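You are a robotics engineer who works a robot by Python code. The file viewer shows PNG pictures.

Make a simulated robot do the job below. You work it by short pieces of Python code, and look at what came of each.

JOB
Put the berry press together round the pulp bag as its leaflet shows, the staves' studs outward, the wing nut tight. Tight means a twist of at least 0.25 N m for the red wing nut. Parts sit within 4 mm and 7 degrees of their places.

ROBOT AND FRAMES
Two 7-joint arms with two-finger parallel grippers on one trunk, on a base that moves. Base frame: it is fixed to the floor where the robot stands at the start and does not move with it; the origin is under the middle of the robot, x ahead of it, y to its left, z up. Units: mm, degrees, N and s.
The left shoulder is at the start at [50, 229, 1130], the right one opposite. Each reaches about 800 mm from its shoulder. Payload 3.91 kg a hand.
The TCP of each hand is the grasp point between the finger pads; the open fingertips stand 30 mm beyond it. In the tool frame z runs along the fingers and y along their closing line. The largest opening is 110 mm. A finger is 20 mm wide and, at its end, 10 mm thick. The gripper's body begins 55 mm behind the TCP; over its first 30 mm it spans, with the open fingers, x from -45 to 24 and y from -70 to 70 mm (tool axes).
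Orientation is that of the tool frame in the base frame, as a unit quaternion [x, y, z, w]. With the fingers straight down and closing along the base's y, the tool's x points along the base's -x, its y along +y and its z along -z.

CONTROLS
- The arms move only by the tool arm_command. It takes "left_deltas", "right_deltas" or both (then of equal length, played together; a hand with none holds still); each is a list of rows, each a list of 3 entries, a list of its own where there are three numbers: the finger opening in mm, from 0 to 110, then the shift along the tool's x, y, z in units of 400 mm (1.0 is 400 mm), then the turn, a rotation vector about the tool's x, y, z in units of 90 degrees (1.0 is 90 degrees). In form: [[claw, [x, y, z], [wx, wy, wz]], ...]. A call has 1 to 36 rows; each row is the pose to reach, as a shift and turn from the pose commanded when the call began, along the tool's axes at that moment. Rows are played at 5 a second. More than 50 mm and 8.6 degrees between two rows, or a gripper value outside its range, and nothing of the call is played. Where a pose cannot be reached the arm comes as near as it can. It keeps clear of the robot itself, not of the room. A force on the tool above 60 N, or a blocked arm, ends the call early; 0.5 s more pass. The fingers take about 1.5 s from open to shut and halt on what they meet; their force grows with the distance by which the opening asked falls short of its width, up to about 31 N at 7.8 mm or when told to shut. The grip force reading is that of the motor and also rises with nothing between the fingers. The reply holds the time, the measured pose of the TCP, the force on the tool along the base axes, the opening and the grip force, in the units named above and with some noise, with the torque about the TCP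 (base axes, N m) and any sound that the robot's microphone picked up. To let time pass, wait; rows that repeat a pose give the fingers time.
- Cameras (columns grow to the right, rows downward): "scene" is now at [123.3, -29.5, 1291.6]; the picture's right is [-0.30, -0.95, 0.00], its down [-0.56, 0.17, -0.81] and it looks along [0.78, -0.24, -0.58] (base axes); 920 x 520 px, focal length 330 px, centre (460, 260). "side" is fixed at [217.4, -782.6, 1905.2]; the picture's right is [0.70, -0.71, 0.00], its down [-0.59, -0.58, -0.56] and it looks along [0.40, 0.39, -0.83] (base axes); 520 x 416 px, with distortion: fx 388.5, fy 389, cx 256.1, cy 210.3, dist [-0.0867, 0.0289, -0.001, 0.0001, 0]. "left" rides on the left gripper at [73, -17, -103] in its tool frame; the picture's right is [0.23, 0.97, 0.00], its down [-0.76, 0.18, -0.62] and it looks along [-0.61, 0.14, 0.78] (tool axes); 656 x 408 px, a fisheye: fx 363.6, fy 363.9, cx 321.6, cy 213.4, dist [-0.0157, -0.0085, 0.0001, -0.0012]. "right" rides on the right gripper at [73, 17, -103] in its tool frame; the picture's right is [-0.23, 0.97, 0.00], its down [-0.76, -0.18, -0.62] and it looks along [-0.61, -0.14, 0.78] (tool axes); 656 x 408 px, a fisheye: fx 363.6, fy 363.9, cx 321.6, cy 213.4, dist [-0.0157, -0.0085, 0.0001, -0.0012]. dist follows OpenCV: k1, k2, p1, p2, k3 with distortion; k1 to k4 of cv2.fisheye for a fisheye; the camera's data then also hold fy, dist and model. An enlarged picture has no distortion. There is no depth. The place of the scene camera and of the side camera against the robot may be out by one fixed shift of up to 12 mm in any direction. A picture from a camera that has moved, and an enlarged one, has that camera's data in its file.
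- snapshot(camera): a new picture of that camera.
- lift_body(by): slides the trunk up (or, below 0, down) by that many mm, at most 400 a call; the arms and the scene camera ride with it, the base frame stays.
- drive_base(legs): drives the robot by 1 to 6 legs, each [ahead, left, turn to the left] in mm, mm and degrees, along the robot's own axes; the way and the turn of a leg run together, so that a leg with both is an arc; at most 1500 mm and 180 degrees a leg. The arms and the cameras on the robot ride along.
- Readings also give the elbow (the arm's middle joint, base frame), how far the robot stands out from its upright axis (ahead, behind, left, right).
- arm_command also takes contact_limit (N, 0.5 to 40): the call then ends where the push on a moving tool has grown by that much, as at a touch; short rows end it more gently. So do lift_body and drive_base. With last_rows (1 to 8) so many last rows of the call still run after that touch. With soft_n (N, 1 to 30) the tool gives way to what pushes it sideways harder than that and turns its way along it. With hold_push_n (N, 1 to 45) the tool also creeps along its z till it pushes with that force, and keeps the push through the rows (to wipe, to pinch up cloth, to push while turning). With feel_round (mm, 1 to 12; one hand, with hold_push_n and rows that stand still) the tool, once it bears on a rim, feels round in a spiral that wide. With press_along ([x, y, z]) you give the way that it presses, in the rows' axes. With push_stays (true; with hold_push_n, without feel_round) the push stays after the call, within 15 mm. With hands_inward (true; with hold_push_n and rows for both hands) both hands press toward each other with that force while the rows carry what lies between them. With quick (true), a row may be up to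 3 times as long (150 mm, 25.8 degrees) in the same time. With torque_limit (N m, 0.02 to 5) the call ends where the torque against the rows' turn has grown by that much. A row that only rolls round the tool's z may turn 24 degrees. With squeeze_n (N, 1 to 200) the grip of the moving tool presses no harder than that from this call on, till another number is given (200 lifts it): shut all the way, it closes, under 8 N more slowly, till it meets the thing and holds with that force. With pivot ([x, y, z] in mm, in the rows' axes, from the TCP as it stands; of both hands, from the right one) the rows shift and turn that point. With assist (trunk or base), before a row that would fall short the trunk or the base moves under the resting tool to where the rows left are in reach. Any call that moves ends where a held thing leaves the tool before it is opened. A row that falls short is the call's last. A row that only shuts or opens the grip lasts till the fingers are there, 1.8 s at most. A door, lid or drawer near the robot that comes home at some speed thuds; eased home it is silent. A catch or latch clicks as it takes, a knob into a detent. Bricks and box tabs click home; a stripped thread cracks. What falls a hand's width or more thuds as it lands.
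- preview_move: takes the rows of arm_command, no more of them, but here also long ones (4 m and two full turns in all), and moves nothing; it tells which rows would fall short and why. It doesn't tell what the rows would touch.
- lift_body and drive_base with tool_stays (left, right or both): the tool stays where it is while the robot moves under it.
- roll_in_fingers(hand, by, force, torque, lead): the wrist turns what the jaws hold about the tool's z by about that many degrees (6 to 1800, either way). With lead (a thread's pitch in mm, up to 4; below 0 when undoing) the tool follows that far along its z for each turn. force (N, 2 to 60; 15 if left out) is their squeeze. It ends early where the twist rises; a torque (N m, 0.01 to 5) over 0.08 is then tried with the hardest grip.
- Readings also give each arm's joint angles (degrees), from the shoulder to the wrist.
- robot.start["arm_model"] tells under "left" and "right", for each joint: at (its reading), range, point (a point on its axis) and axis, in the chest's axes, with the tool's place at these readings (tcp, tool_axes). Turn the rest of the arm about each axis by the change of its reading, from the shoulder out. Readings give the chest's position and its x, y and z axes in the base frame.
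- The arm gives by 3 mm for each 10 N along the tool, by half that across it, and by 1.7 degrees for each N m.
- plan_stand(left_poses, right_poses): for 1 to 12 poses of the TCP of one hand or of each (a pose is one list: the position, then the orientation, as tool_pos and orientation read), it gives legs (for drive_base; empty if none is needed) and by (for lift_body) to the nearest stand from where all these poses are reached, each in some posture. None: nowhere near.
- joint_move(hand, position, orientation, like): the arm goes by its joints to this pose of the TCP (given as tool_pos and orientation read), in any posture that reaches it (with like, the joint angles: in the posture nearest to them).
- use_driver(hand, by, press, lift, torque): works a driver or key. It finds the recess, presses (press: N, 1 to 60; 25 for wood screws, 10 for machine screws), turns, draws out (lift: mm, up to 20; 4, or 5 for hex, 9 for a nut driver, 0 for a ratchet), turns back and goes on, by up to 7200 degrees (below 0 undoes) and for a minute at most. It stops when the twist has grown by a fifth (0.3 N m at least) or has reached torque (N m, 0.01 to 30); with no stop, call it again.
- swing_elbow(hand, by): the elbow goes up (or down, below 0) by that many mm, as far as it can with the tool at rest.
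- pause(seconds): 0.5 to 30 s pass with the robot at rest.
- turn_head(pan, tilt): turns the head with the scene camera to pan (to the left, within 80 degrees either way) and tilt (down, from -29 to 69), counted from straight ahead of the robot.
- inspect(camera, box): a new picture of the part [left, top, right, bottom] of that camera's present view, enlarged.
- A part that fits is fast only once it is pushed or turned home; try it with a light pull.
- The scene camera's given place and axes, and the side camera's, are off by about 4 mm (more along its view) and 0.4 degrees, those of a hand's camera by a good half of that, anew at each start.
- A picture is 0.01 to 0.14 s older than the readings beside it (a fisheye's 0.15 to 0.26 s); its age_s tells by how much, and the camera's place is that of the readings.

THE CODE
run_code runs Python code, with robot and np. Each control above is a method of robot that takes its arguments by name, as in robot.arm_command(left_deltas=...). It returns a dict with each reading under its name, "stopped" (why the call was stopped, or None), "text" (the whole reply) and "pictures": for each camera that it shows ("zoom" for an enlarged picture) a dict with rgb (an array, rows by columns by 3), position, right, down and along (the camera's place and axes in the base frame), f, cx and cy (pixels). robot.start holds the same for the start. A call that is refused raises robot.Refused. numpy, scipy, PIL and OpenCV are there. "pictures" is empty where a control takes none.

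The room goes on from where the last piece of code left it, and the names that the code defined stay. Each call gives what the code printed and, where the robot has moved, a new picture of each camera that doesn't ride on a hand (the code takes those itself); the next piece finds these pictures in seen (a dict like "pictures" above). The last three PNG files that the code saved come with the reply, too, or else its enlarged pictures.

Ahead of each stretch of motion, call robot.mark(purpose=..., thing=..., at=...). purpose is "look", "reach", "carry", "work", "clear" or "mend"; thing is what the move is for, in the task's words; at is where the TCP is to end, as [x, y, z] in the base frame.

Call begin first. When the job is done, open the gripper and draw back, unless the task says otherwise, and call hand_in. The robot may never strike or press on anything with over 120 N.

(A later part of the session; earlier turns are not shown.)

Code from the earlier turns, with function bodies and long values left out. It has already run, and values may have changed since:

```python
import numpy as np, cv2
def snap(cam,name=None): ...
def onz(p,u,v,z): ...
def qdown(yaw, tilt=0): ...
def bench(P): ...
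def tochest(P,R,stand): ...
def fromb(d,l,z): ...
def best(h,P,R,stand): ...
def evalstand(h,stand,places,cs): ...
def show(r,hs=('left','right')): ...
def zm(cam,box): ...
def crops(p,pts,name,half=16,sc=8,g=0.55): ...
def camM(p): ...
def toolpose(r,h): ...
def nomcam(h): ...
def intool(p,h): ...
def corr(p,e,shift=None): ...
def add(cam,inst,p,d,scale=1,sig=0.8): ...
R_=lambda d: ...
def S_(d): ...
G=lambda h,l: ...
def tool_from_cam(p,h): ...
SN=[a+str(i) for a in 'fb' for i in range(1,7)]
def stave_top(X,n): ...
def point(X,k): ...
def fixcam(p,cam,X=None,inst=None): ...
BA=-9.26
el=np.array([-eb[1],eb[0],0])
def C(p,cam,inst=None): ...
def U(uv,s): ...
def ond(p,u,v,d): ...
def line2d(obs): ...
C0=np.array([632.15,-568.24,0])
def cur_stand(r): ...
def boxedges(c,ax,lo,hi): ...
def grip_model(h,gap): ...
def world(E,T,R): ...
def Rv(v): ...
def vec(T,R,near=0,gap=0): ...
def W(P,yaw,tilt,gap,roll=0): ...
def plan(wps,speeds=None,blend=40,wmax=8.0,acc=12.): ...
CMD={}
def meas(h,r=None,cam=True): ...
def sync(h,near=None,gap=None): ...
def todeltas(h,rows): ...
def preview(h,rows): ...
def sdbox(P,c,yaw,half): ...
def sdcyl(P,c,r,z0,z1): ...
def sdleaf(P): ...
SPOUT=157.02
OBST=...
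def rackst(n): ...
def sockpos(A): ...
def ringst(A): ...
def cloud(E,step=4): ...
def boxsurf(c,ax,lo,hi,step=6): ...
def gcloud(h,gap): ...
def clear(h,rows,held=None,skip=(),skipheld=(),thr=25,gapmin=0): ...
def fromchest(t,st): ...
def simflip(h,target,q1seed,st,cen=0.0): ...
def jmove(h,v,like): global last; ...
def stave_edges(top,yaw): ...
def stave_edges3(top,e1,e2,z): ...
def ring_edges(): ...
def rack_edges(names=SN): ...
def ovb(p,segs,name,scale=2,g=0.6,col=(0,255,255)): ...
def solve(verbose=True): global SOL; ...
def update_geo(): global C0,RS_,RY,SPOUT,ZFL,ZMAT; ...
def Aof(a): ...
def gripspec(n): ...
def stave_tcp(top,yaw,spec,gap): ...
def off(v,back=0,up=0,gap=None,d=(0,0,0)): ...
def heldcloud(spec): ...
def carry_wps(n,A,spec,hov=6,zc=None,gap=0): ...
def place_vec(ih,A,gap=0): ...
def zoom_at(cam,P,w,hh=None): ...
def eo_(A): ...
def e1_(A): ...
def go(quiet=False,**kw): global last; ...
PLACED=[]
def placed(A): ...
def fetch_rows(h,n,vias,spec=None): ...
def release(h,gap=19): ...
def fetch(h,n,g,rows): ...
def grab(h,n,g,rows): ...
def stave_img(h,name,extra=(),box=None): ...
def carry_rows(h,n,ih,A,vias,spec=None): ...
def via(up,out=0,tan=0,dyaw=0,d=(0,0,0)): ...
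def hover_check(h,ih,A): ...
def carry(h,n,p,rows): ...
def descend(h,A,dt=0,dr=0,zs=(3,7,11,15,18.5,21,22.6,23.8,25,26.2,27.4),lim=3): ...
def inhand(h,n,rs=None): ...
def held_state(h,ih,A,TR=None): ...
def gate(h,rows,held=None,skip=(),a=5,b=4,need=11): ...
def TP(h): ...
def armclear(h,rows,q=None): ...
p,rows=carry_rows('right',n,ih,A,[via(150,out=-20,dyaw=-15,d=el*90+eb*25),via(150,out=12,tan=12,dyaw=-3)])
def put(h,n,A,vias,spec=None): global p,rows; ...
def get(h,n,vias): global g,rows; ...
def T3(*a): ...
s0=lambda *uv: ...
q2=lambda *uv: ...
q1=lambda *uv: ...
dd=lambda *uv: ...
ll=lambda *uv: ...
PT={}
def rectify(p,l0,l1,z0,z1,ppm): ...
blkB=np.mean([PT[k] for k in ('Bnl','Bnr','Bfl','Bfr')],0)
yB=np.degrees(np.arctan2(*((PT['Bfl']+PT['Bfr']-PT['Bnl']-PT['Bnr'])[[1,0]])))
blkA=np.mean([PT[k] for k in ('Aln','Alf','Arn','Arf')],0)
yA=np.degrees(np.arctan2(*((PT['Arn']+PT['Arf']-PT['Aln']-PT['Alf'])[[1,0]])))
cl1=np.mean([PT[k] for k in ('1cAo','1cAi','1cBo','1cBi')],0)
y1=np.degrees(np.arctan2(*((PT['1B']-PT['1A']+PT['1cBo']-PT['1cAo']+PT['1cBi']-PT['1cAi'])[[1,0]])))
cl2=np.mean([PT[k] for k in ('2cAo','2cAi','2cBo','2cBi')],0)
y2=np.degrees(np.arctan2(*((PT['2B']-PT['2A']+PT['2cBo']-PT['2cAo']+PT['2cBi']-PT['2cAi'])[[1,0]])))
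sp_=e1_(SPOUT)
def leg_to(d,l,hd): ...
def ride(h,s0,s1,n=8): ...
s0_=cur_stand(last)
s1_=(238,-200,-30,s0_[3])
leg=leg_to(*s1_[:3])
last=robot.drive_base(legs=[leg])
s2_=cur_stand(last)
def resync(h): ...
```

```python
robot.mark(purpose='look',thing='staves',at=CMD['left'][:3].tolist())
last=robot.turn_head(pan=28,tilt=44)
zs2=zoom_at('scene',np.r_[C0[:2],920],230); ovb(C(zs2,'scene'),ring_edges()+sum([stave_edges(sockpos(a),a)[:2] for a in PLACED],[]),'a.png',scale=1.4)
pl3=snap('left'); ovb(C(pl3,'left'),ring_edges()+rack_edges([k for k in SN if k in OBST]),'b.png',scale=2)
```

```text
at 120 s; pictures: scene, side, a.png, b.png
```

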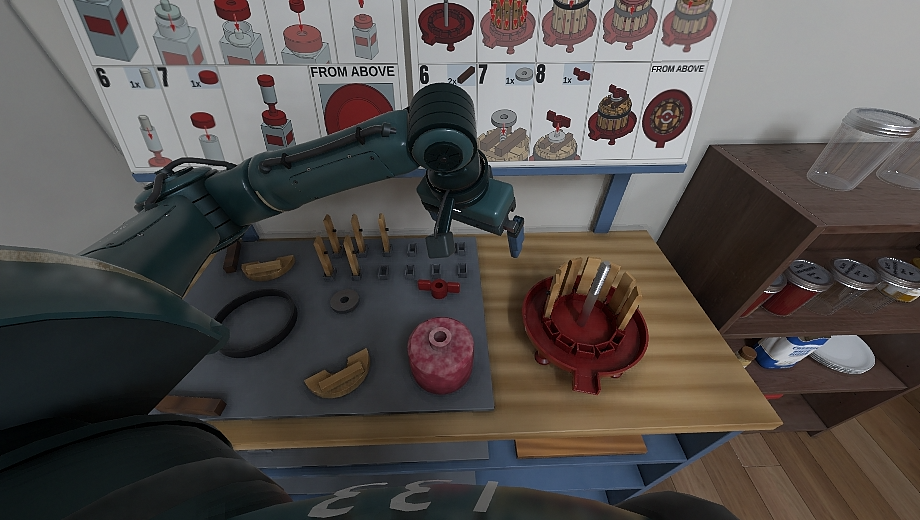

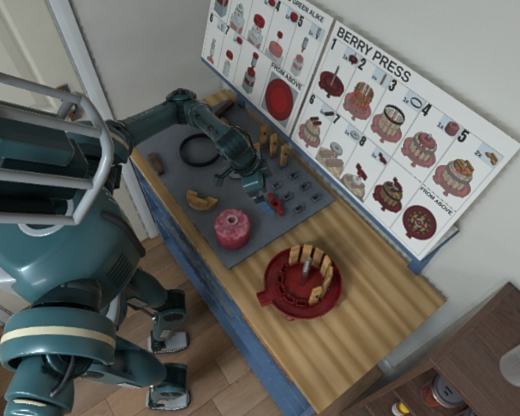

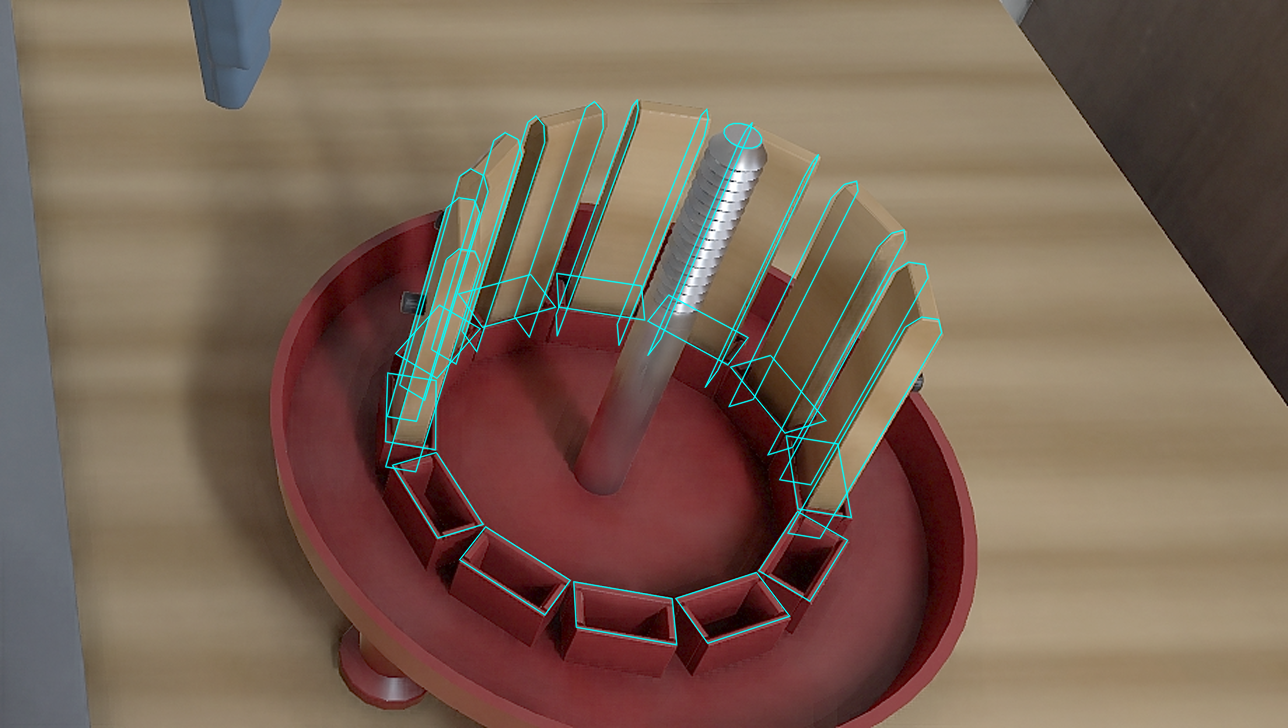

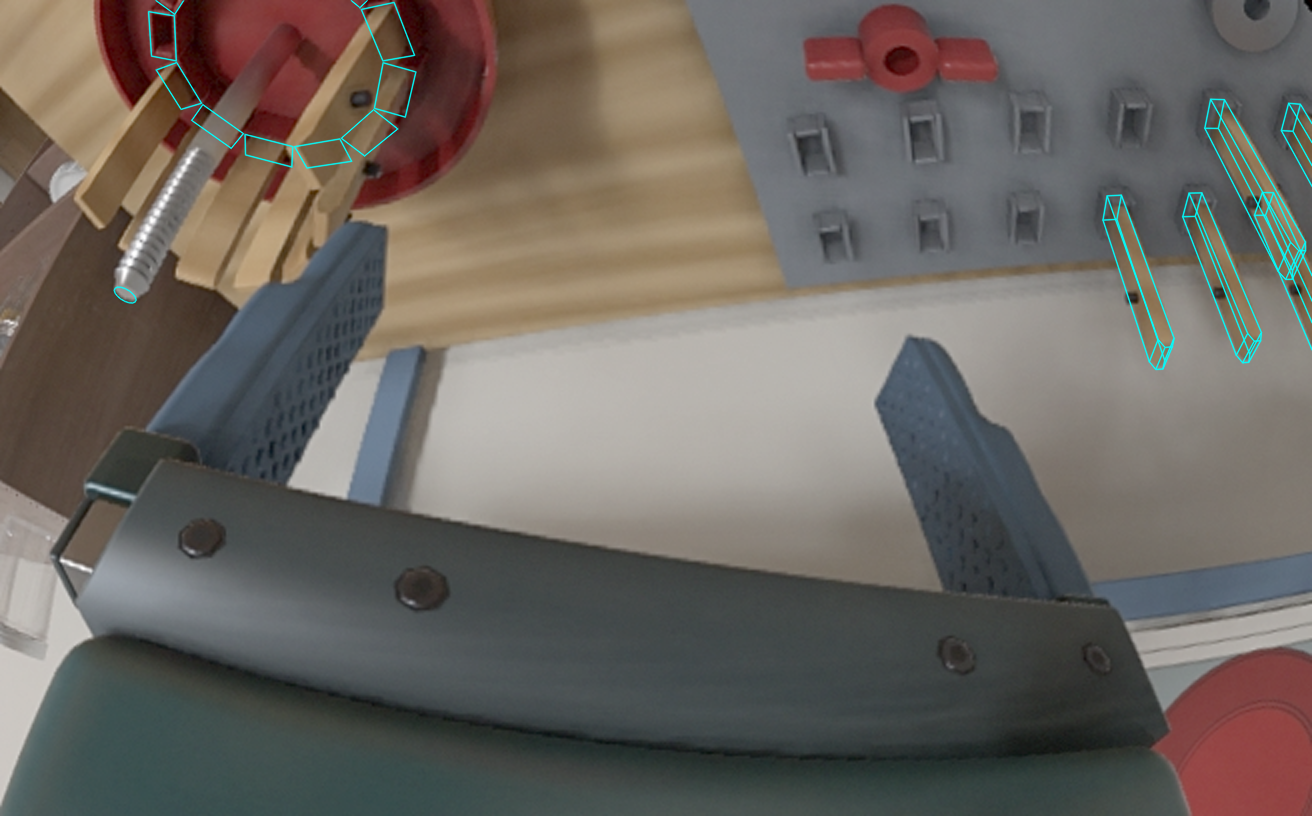

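```python
OBST['hoop']=lambda P:sdcyl(P,[779,53],78,830,852)
OBST['board1']=lambda P:sdbox(P,cl1+[7,0,-17],y1,[56,29,17]); OBST['board2']=lambda P:sdbox(P,cl2+[7,3,-16],y2,[56,29,17])
OBST['blockA']=lambda P:sdbox(P,blkA-[0,0,10],yA,[50,10,10]); OBST['blockB']=lambda P:sdbox(P,blkB-[0,0,10],yB,[50,10,10])
OBST['washer']=lambda P:sdcyl(P,PT['washer'],29,830,843); OBST['bag']=lambda P:sdcyl(P,[611.5,-298.5],55,829,927)
h='left'; n='f2'; spec=gripspec(n)
g=stave_tcp(stave_top(SOL,n)[0],RY,spec,30)
rows=plan([CMD[h],off(g,back=105),g],[45,22],blend=[55])
print(armclear(h,rows))
if gate(h,rows):
    robot.mark(purpose='reach',thing='stave',at=g[:3].tolist())
    ih=grab(h,n,g,rows); print(ih); stave_img(h,'b.png')
    if ih is not None:
        A=Aof(-173); ok=put(h,n,A,[via(110,out=55,tan=10,dyaw=18,d=el*20)])
```

```text
({'shelf': (39, 12)}, 18, array([ 44.,  80., -60., 100.,  58., -61.,  58.]), array([ 596.,  207., 1190.]))
gate True 13 {'shelf': (19.7, 9.5), 'f2': (10.0, 12.0), 'f1': (24.9, 12.0)} mid {} every row is in reach
t=122.8 n=13 left pose [ 869.1  -143.4   943.3    -9.3    24.92   -0.06] err [ 1.19 -0.32  0.77 -0.15 -0.08 -0.06] F [0.1, -0.1, 0.1] M [0.0, -0.03, 0.0] gap 30.6 0.1 q [40.2, 79.2, -55.6, 99.9, 57.7, -62.1, 57.1]
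t=123.6 n=1 left pose [ 869.   -143.4   943.3    -9.42   24.91   -0.08] err [ 1.09 -0.32  0.77 -0.28 -0.09 -0.08] F [1.1, -0.8, 0.6] M [-0.02, 0.01, 0.03] gap 9.1 30.9 q [40.2, 79.2, -55.6, 100.0, 57.7, -62.1, 57.1]
grip off-centre 0.39
(array([-3.54,  0.  ,  3.86]), array([-0.42,  0.  , -0.91]))
arm ({'shelf': (41, 0)}, 16, array([ 70.,  20., -67.,  71.,  92., -96., -85.]), array([ 684.,  -89., 1137.]))
gate True 29 {'shelf': (11.7, 2.5), 'held:mat': (6.3, 0.0), 'held:r157': (10.2, 26.5), 'r157': (15.5, 28.0), 'held:tray': (6.1, 28.0)} mid {} every row is in reach
t=129.8 n=29 left pose [ 629.2  -503.4   996.1  -172.89   24.97    0.28] err [ 0.86 -0.99 -0.63  0.07  0.04  0.28] F [0.0, 0.3, 0.6] M [0.02, 0.01, -0.02] gap 9.1 31.2 q [68.2, 19.7, -64.8, 70.3, 89.8, -97.6, -85.8]
bottom rel socket (tang,out,z) [-0.54 -0.32 23.98]
t=132.5 n=11 left pose [ 627.5  -502.7   973.1  -172.89   24.97    0.28] err [-0.55 -0.42 -0.01  0.07  0.04  0.28] F [0.3, 0.0, 0.4] M [0.0, 0.01, 0.0] gap 9.1 31.1 q [67.1, 19.6, -67.1, 69.3, 89.5, -94.8, -87.2]
  >> ["stopped in row 11 (left hand): the force on the tool changed by as much as was asked; the commanded pose now lies on the row's line, as far along as the tool got"]
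seated: bottom rel socket [0.58 0.22 0.36]
at 132 s; pictures: scene, side, b.png, a.png
```

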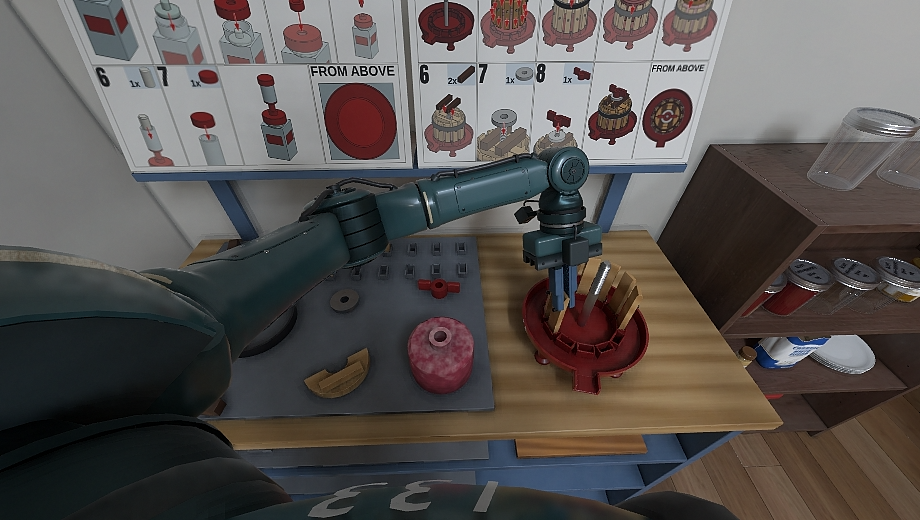

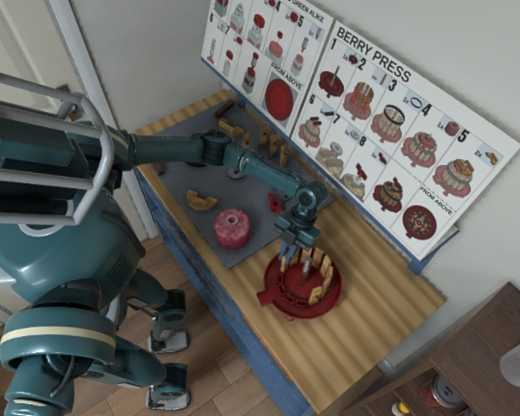

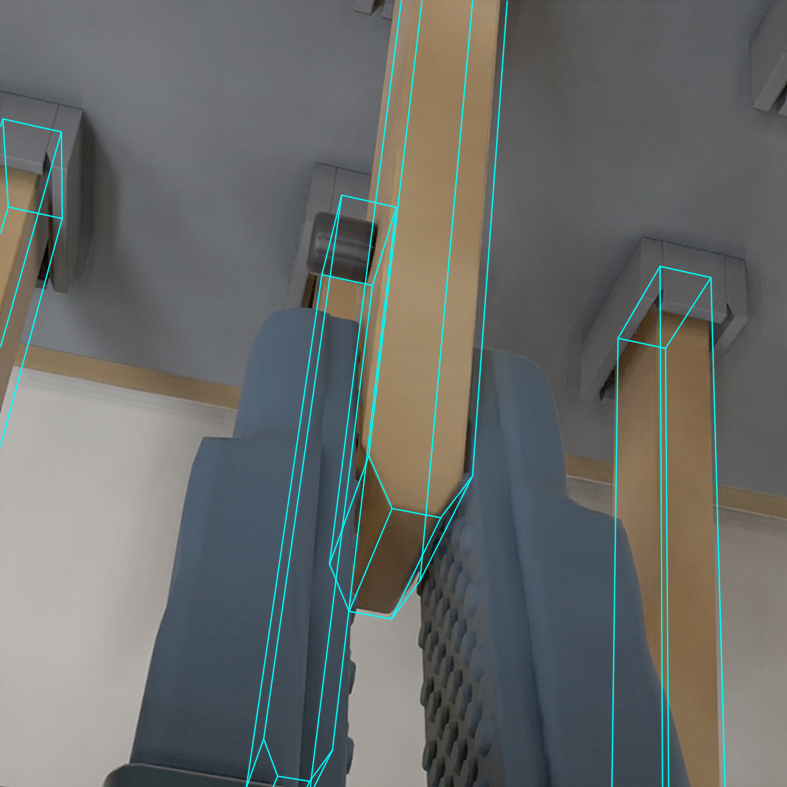

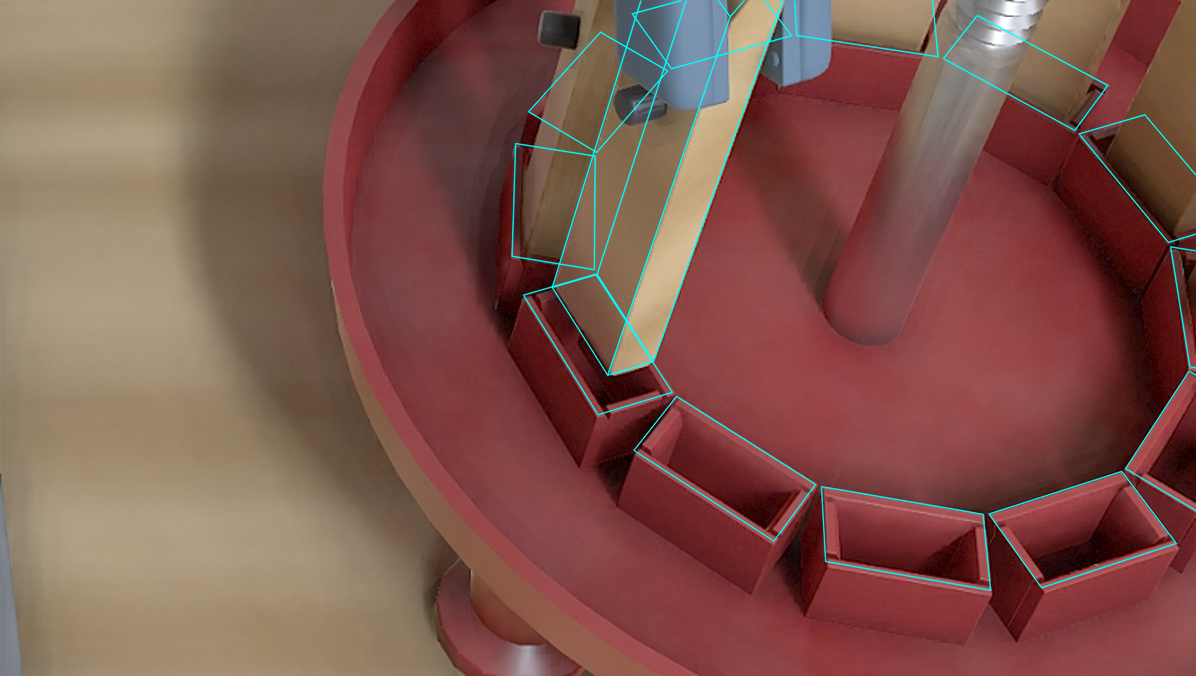

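```python
n='b3'
v1=via(90,out=45,dyaw=25)(p); v1[4]=28
ih=get(h,n,[v1])
if ih is not None:
    A=Aof(-53); ok=put(h,n,A,[via(115,out=30,tan=-95,dyaw=8),via(95,out=8,tan=-14,dyaw=1)])
```

```text
arm ({'shelf': (39, 29)}, 18, array([ 36.,  66., -54.,  95.,  17., -55.,  78.]), array([ 615.,  165., 1127.]))
gate True 30 {'rod': (21.0, 0.0), 'r157': (7.3, 0.0), 'r-173': (4.3, 0.0), 'b3': (10.0, 29.0), 'b2': (24.7, 29.0)} mid {'shelf': (29.7, 20.0)} every row is in reach
released gap 18.9
t=139.4 n=30 left pose [ 925.8  -213.1   937.3    -9.26   51.85    0.09] err [ 0.75  0.03  0.52 -0.12 -0.15  0.09] F [-0.7, -0.2, 0.6] M [-0.01, 0.01, -0.02] gap 29.0 0.1 q [32.6, 64.6, -48.7, 94.8, 16.8, -55.1, 75.1]
t=140.1 n=1 left pose [ 925.7  -213.1   937.1    -9.34   51.74   -0.07] err [ 0.65  0.03  0.32 -0.2  -0.26 -0.07] F [-0.1, -0.2, 0.5] M [0.01, 0.04, -0.03] gap 9.3 31.2 q [32.5, 64.6, -48.7, 94.8, 16.8, -55.1, 75.1]
grip off-centre -0.23
arm ({'shelf': (38, 1)}, 1, array([ 53.,  12., -73., 101.,   8., -79.,  64.]), array([ 633., -110., 1053.]))
gate True 23 {'shelf': (12.5, 2.0), 'held:mat': (6.4, 0.0), 'held:r-23': (9.6, 21.0), 'r-23': (9.0, 22.0), 'held:tray': (6.0, 22.0)} mid {} every row is in reach
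t=145.2 n=23 left pose [ 571.6  -598.    989.8   -53.09   51.8    -0.04] err [-0.56 -1.03 -1.09 -0.13 -0.05 -0.04] F [-0.4, -0.3, 0.1] M [-0.02, -0.02, -0.01] gap 9.3 31.0 q [52.0, 11.9, -72.1, 100.5, 7.8, -79.4, 63.6]
bottom rel socket (tang,out,z) [ 0.11  0.54 23.3 ]
t=147.5 n=11 left pose [ 571.4  -597.6   967.7   -53.12   51.82   -0.34] err [-0.94 -0.84 -0.01 -0.16 -0.03 -0.34] F [0.6, -0.3, 1.0] M [0.0, -0.03, -0.01] gap 9.3 30.6 q [49.8, 12.1, -73.2, 98.8, 5.4, -76.8, 64.5]
  >> ["stopped in row 9 (left hand): the force on the tool changed by as much as was asked; the commanded pose now lies on the row's line, as far along as the tool got"]
seated: bottom rel socket [0.07 0.15 0.7 ]
at 148 s; pictures: scene, side, a.png
```

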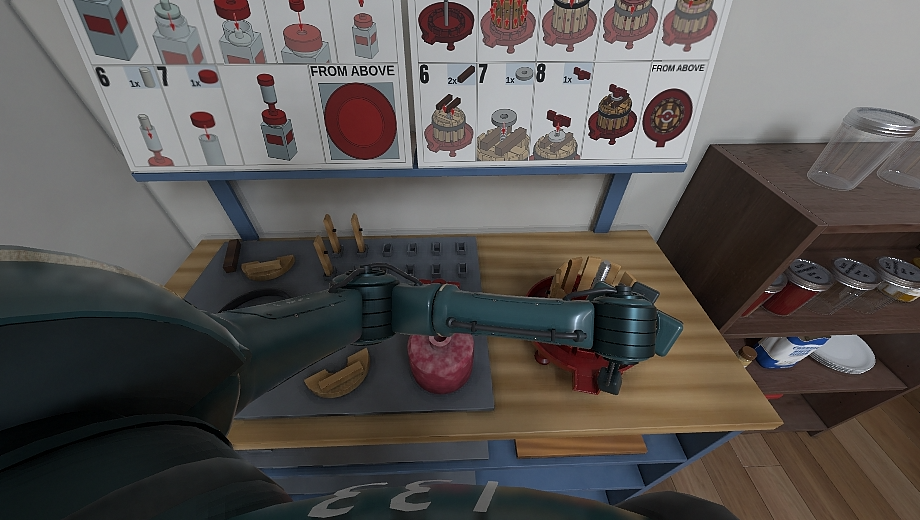

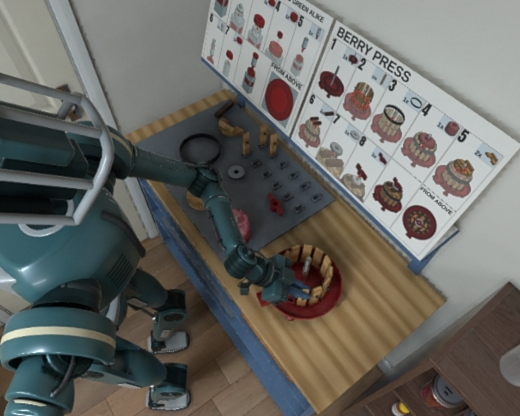

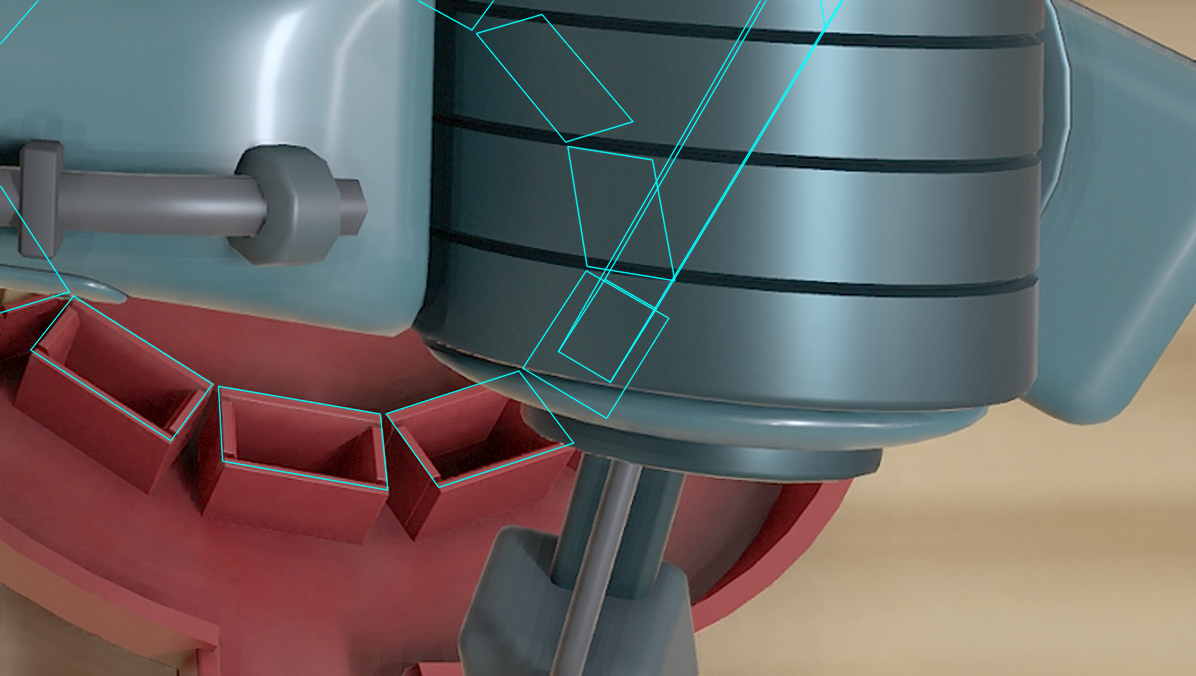

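```python
n='b2'
ih=get(h,n,[via(80,out=-15,tan=-70,dyaw=5)(p)])
if ih is not None:
    A=Aof(-83); ok=put(h,n,A,[via(135,out=-5,tan=-110,dyaw=14),via(100,out=6,tan=-14,dyaw=1)])
```

```text
arm ({'shelf': (39, 21)}, 7, array([ 29.,  74., -51.,  95.,  19., -47.,  79.]), array([ 596.,  197., 1154.]))
gate True 22 {'r-23': (3.8, 0.0), 'r-53': (4.2, 0.0), 'b2': (10.0, 21.0), 'f1': (12.0, 21.0)} mid {'shelf': (29.7, 12.0)} every row is in reach
released gap 19.2
t=152.9 n=22 left pose [ 937.2  -154.1   936.3    -9.77   51.87   -0.42] err [ 2.45  0.1  -0.48 -0.63 -0.13 -0.42] F [-0.5, 0.1, -0.2] M [-0.01, 0.0, -0.01] gap 29.3 0.0 q [30.2, 73.9, -51.4, 94.7, 19.5, -46.3, 78.2]
t=153.7 n=1 left pose [ 937.2  -154.2   936.4    -9.35   51.87   -0.59] err [ 2.45  0.   -0.38 -0.21 -0.13 -0.59] F [0.2, -0.1, -0.2] M [0.02, 0.03, 0.0] gap 9.0 31.0 q [30.2, 73.7, -51.2, 94.7, 19.3, -46.9, 78.5]
grip off-centre 0.05
arm ({'shelf': (38, 1)}, 0, array([ 48.,  27., -66., 109.,  30., -57.,  32.]), array([ 646.,  -30., 1052.]))
gate False 23 {'shelf': (12.4, 2.5), 'f1': (18.3, 0.0), 'held:mat': (6.3, 0.0), 'held:r-53': (8.8, 21.0), 'r-53': (8.2, 22.0), 'held:tray': (5.6, 22.0)} mid {} left hand would fall short: row 13, 14 (row 13: joint 4 at its end (1 is at the shoulder); short by 33.0 mm and 5.0 degrees; another posture of the arm reaches the last pose; with assist the robot looks for a place from which the rows are in reach)
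at 154 s; pictures: scene, side
```

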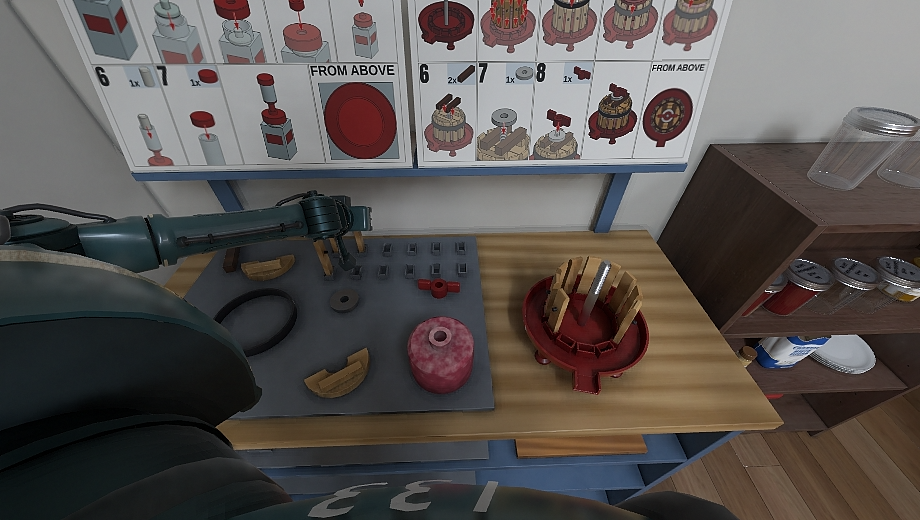

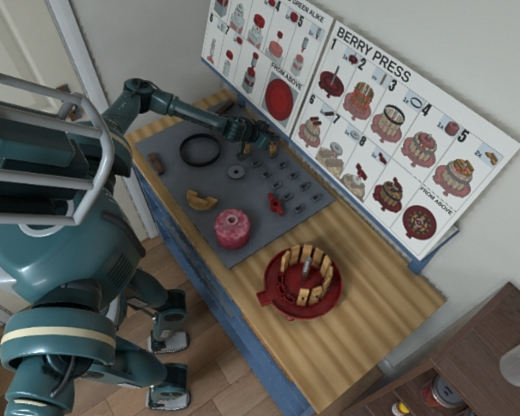

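```python
d,fr=held_state(h,ih,A); print(ih, vec(*tool_from_cam(snap(h),h),0)[:6]-CMD[h][:6])
z2=zoom_at('side',stave_top(SOL,'b2')[0]-[0,0,20],60); ovb(C(z2,'side','d0'),stave_edges3(*fr)+world(grip_model(h,9)[36:],*TP(h)),'b.png',scale=2)
def viaabs(d,l,z,yaw,tilt=None):
    def f(p):
        v=p.copy(); v[:3]=fromb(d,l,z); v[3]=yaw
        if tilt is not None: v[4]=tilt
        return v
    return f
vs=[viaabs(790,-200,1075,-30),viaabs(705,-370,1105,-62),via(100,out=6,tan=-14,dyaw=2)]
p,rows=carry_rows(h,n,ih,A,vs); print(armclear(h,rows)); gate(h,rows,heldcloud(gripspec(n)),[n],6,5)
```

```text
(array([-10.43,   0.  ,   6.42]), array([-0.79,  0.  , -0.62])) [ 1.22 -0.78  0.06 -0.2  -0.17 -0.4 ]
({'shelf': (38, 1)}, 11, array([ 49.,  27., -67., 109.,  30., -57.,  32.]), array([ 647.,  -29., 1054.]))
gate True 23 {'shelf': (12.5, 3.0), 'f1': (18.2, 0.0), 'held:mat': (6.1, 0.0), 'held:r157': (19.3, 15.5), 'held:r-173': (14.5, 16.5), 'held:r-53': (8.8, 21.0), 'r-53': (8.2, 22.0), 'held:tray': (5.6, 22.0)} mid {'held:r157': (19.3, 9.5), 'held:r-173': (14.5, 10.5)} every row is in reach
at 154 s; pictures: scene, side, b.png
```

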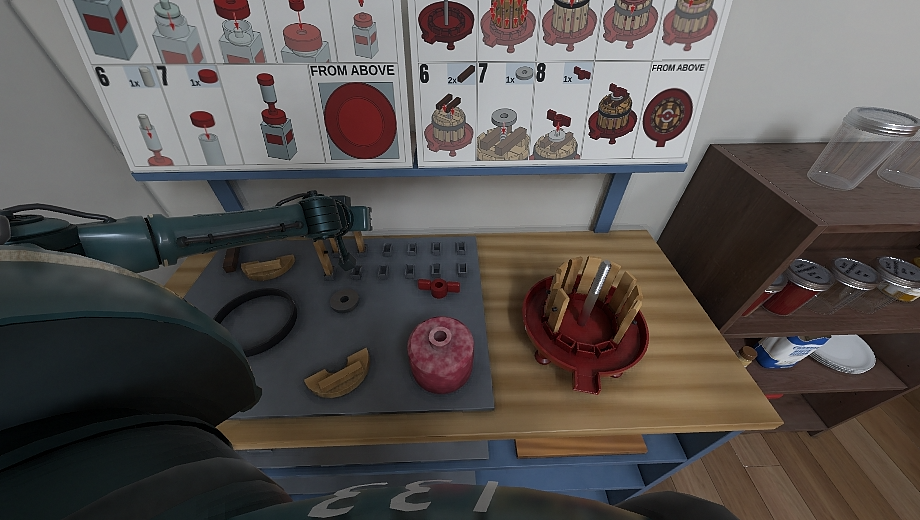

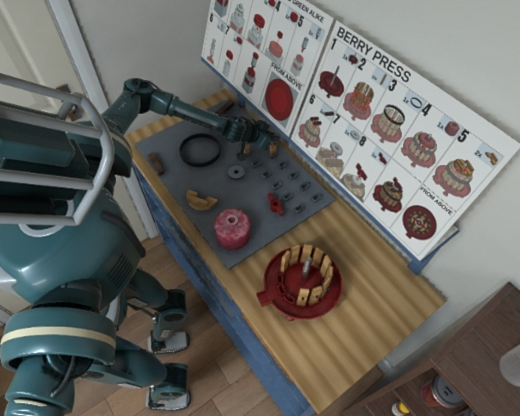

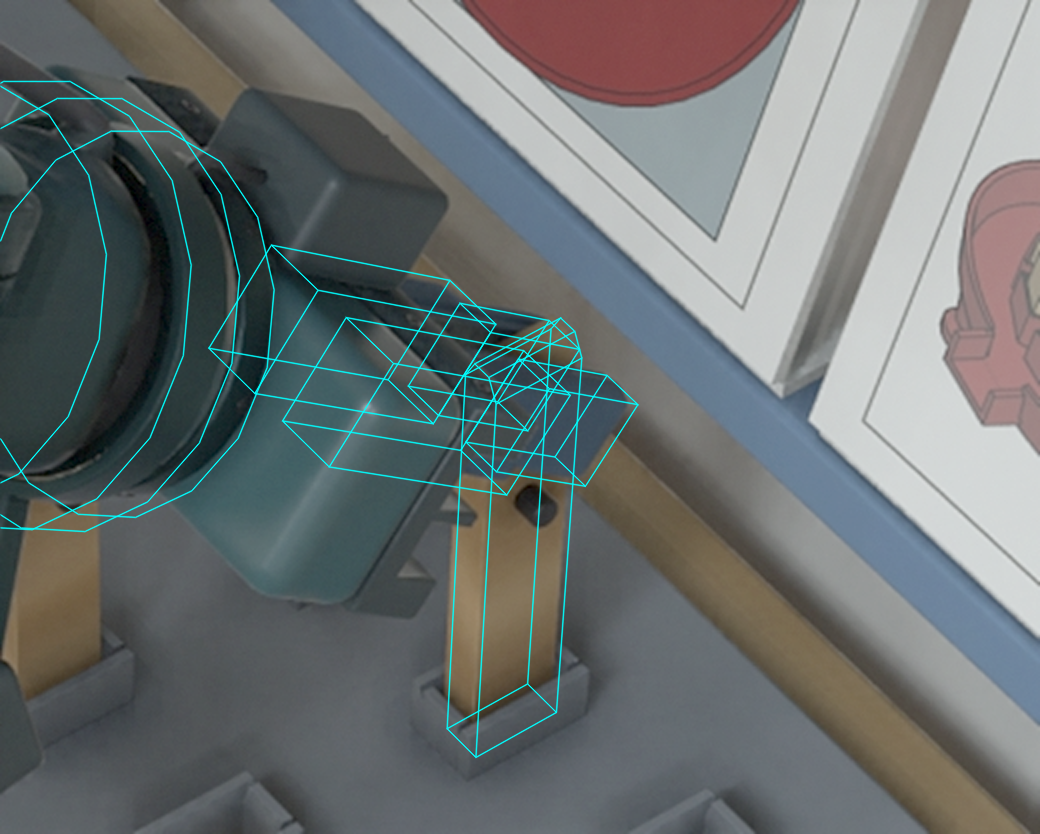

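```python
ok=put(h,n,A,[viaabs(790,-200,1078,-30),viaabs(700,-370,1118,-62),via(108,out=6,tan=-14,dyaw=2)])
```

```text
arm ({'shelf': (38, 1)}, 11, array([ 49.,  27., -67., 109.,  30., -57.,  32.]), array([ 647.,  -29., 1053.]))
gate True 23 {'shelf': (12.4, 2.5), 'f1': (18.3, 0.0), 'held:mat': (6.2, 0.0), 'held:r-173': (24.9, 16.5), 'held:r-53': (8.8, 21.0), 'r-53': (8.2, 22.0), 'held:tray': (5.6, 22.0)} mid {'held:r-173': (24.9, 10.5)} every row is in reach
t=158.8 n=23 left pose [ 565.6  -565.    991.5   -83.67   51.95   -0.53] err [ 0.08 -0.83  1.03 -0.71  0.04 -0.53] F [-0.8, 0.4, 0.4] M [-0.03, -0.01, -0.01] gap 9.0 31.4 q [49.3, 26.9, -66.8, 109.3, 30.6, -56.9, 32.3]
bottom rel socket (tang,out,z) [ 0.48 -0.32 24.38]
t=161.4 n=11 left pose [ 565.6  -564.7   965.3   -83.67   51.95   -0.53] err [ 0.27 -0.75  0.01 -0.71  0.04 -0.53] F [0.7, -0.6, 1.2] M [-0.03, -0.02, 0.01] gap 9.0 31.0 q [46.7, 26.8, -67.7, 107.2, 28.0, -53.8, 32.0]
  >> ["stopped in row 11 (left hand): the force on the tool changed by as much as was asked; the commanded pose now lies on the row's line, as far along as the tool got"]
seated: bottom rel socket [-0.31 -0.05 -0.45]
at 161 s; pictures: scene, side, a.png
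```

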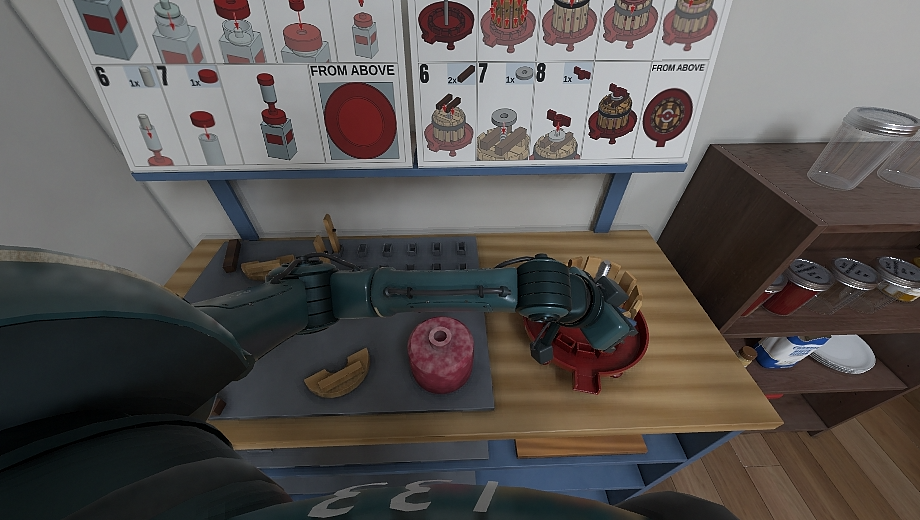

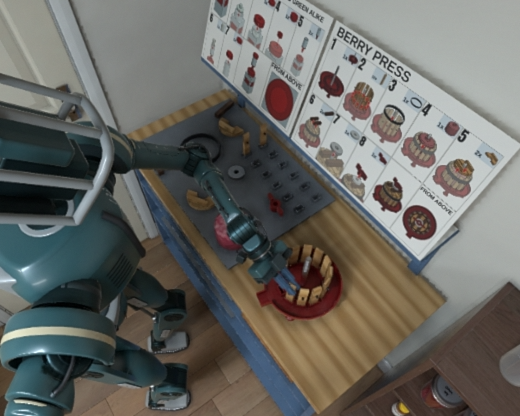

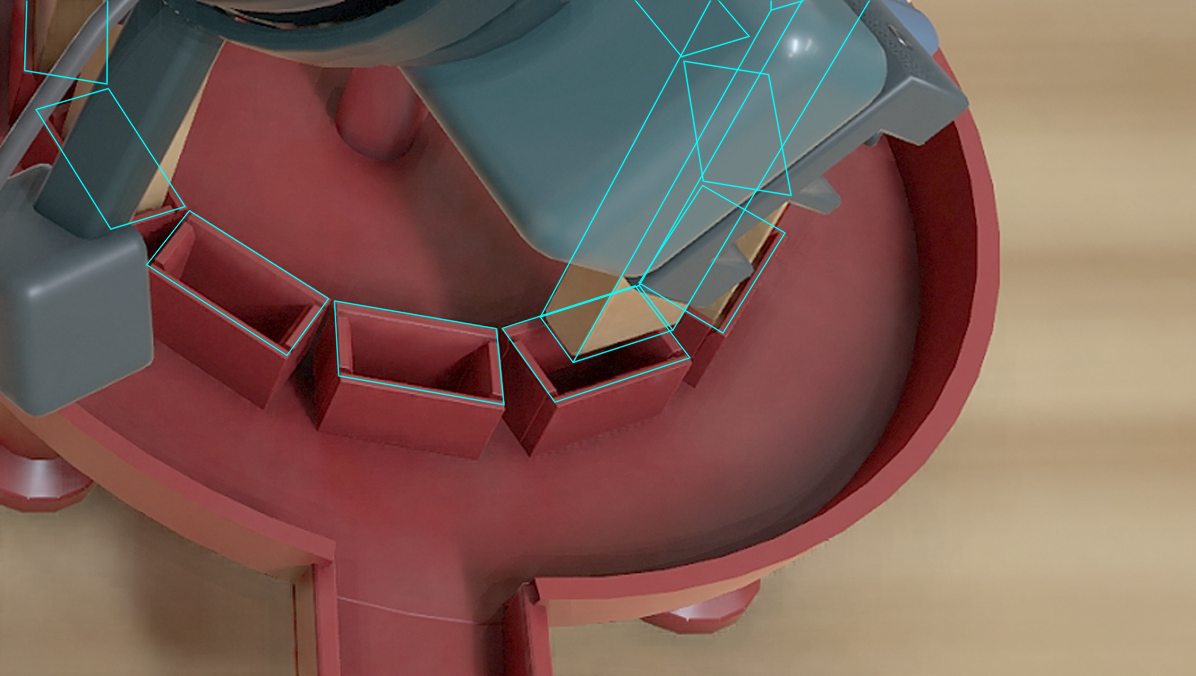

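```python
n='b1'; spec=gripspec(n)
g,rows=fetch_rows(h,n,[viaabs(700,-370,1065,-66)(p),viaabs(790,-170,1065,-28)(p)])
print(armclear(h,rows)); gate(h,rows)
Atmp=Aof(-113); ptmp=stave_tcp(sockpos(Atmp),Atmp,spec,19); print(clear(h,[ptmp,off(ptmp,up=5)]))
Atmp=Aof(-143); ptmp=stave_tcp(sockpos(Atmp),Atmp,gripspec('f1'),19); OBST['tmp']=ringst(Aof(-113)); print(clear(h,[ptmp,off(ptmp,up=20),off(ptmp,up=40)])); OBST.pop('tmp')
```

```text
({'shelf': (39, 21)}, 10, array([ 23.,  81., -48.,  93.,  21., -37.,  81.]), array([ 579.,  219., 1183.]))
gate True 22 {'r-173': (18.8, 0.0), 'r-53': (3.0, 0.0), 'r-83': (3.7, 1.5), 'rod': (11.7, 3.0), 'f1': (12.0, 21.0), 'b1': (10.0, 21.0)} mid {'f1': (21.0, 12.0)} every row is in reach
{'r157': (12.2, 0.0), 'r-173': (5.8, 0.0), 'r-83': (3.9, 1.0)}
{'rod': (13.7, 0.0), 'r-173': (3.2, 0.0), 'tmp': (4.6, 1.0)}
at 161 s; pictures: scene, side
```

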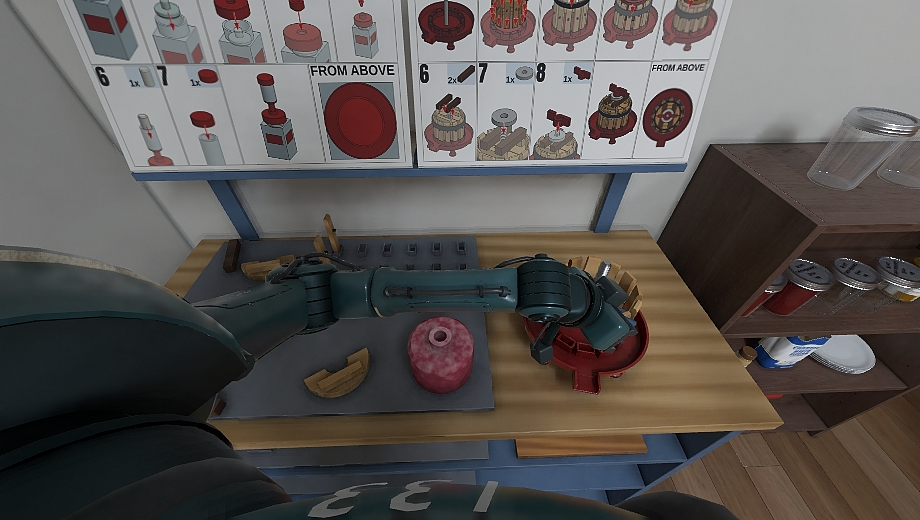

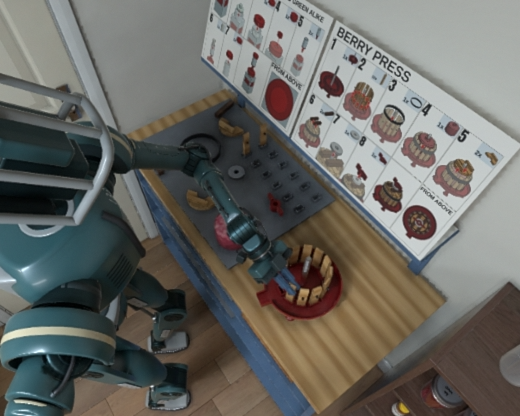

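```python
ih=get(h,n,[viaabs(675,-375,1085,-68)(p),viaabs(795,-170,1070,-30)(p)])
if ih is not None:
    A=Aof(-113); p=place_vec(ih,A); g0=CMD[h].copy()
    w1=off(g0,up=19); w1b=off(w1,back=22,d=-el*30); w2=off(w1,back=125,d=-el*45)
    rows=plan([g0,w1,w1b,w2,viaabs(790,-200,1085,-45)(p),viaabs(675,-350,1110,-95)(p),via(105,out=10,tan=-12,dyaw=2)(p),off(p,up=55),off(p,up=24)],[8,18,30,45,45,45,35,12],blend=[5,14,40,60,50,50,18])
    print(armclear(h,rows)); gate(h,rows,heldcloud(spec),[n],6,5)
```

```text
arm ({'shelf': (39, 22)}, 9, array([ 23.,  81., -50.,  93.,  21., -37.,  81.]), array([ 579.,  218., 1184.]))
gate True 23 {'r-173': (18.4, 0.0), 'r-53': (3.0, 0.0), 'r-83': (4.0, 1.5), 'rod': (20.9, 3.0), 'f1': (12.0, 22.0), 'b1': (10.0, 22.0)} mid {'f1': (21.0, 13.0), 'shelf': (29.3, 13.0)} every row is in reach
released gap 19.3
t=167.1 n=23 left pose [943.9  -94.6  939.4   -9.31  52.26   0.03] err [-0.5   0.23  2.62 -0.17  0.26  0.03] F [0.1, -0.6, 0.1] M [-0.05, 0.0, -0.02] gap 30.3 0.0 q [23.4, 81.8, -49.5, 93.2, 20.5, -36.5, 81.6]
t=167.8 n=1 left pose [944.6  -94.1  938.1   -9.31  52.26   0.03] err [ 0.2   0.73  1.32 -0.17  0.26  0.03] F [0.3, 0.6, 0.7] M [0.01, 0.01, 0.02] gap 9.1 31.5 q [23.4, 81.7, -49.5, 93.2, 20.4, -36.5, 81.7]
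grip off-centre -0.06
({'shelf': (37, 1)}, 12, array([ 48.,  34., -59., 103.,  75., -51., -22.]), array([ 653.,   10., 1064.]))
gate True 25 {'shelf': (12.4, 2.5), 'f1': (18.4, 0.0), 'held:mat': (6.4, 0.0), 'held:r-173': (22.5, 18.5), 'held:r-83': (10.0, 24.0), 'r-83': (9.5, 24.0), 'held:tray': (6.3, 24.0)} mid {'held:r-173': (22.5, 12.5)} every row is in reach
at 168 s; pictures: scene, side
```

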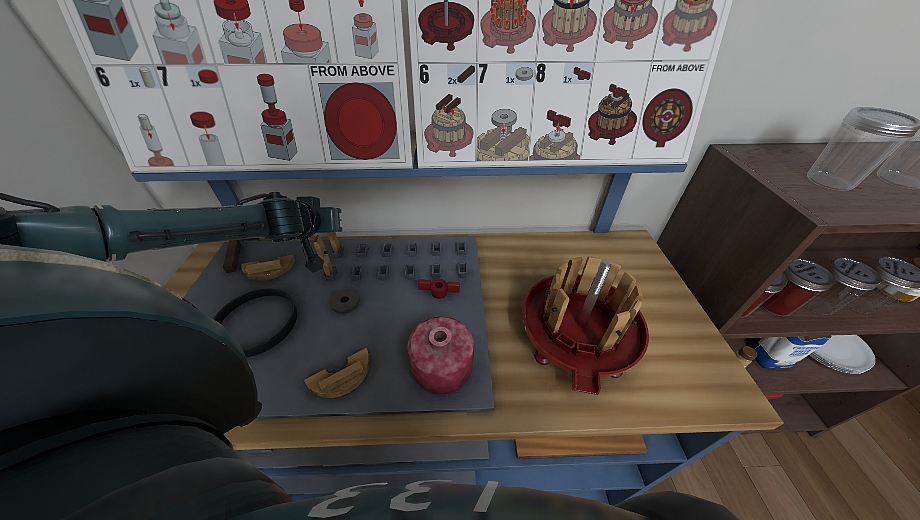

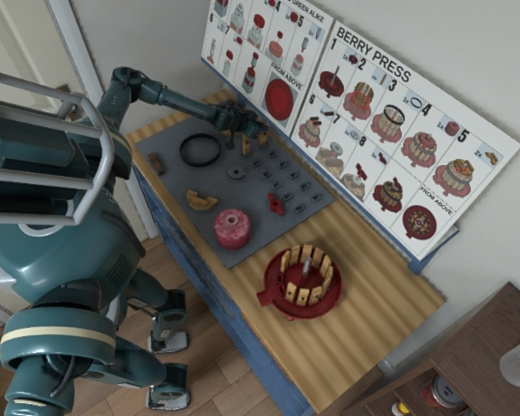

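```python
r=carry(h,n,p,rows)
if not r['stopped']:
    d,fr=hover_check(h,ih,A)
    if np.abs(d[:2]).max()<2.2:
        d=descend(h,A,-0.5*d[0],-0.5*d[1])
        if d[2]<2.5: placed(A)
```

```text
t=173.2 n=25 left pose [ 575.9  -532.6   992.8  -112.97   51.97    0.15] err [-0.72 -2.26  1.7  -0.01 -0.11  0.15] F [1.2, 0.3, 0.9] M [0.01, 0.02, -0.02] gap 9.1 31.3 q [49.4, 34.6, -60.3, 102.5, 76.2, -50.3, -22.1]
bottom rel socket (tang,out,z) [ 0.86 -0.41 25.01]
t=176.1 n=11 left pose [ 576.4  -530.    967.6  -112.95   52.31   -0.09] err [-0.2  -0.14 -0.01  0.01  0.23 -0.09] F [0.8, 0.1, 0.8] M [-0.01, 0.01, 0.02] gap 9.1 31.1 q [46.6, 34.5, -61.0, 101.0, 75.7, -47.6, -25.0]
  >> ["stopped in row 11 (left hand): the force on the tool changed by as much as was asked; the commanded pose now lies on the row's line, as far along as the tool got"]
seated: bottom rel socket [-0.   -0.13  0.66]
at 176 s; pictures: scene, side, a.png
```

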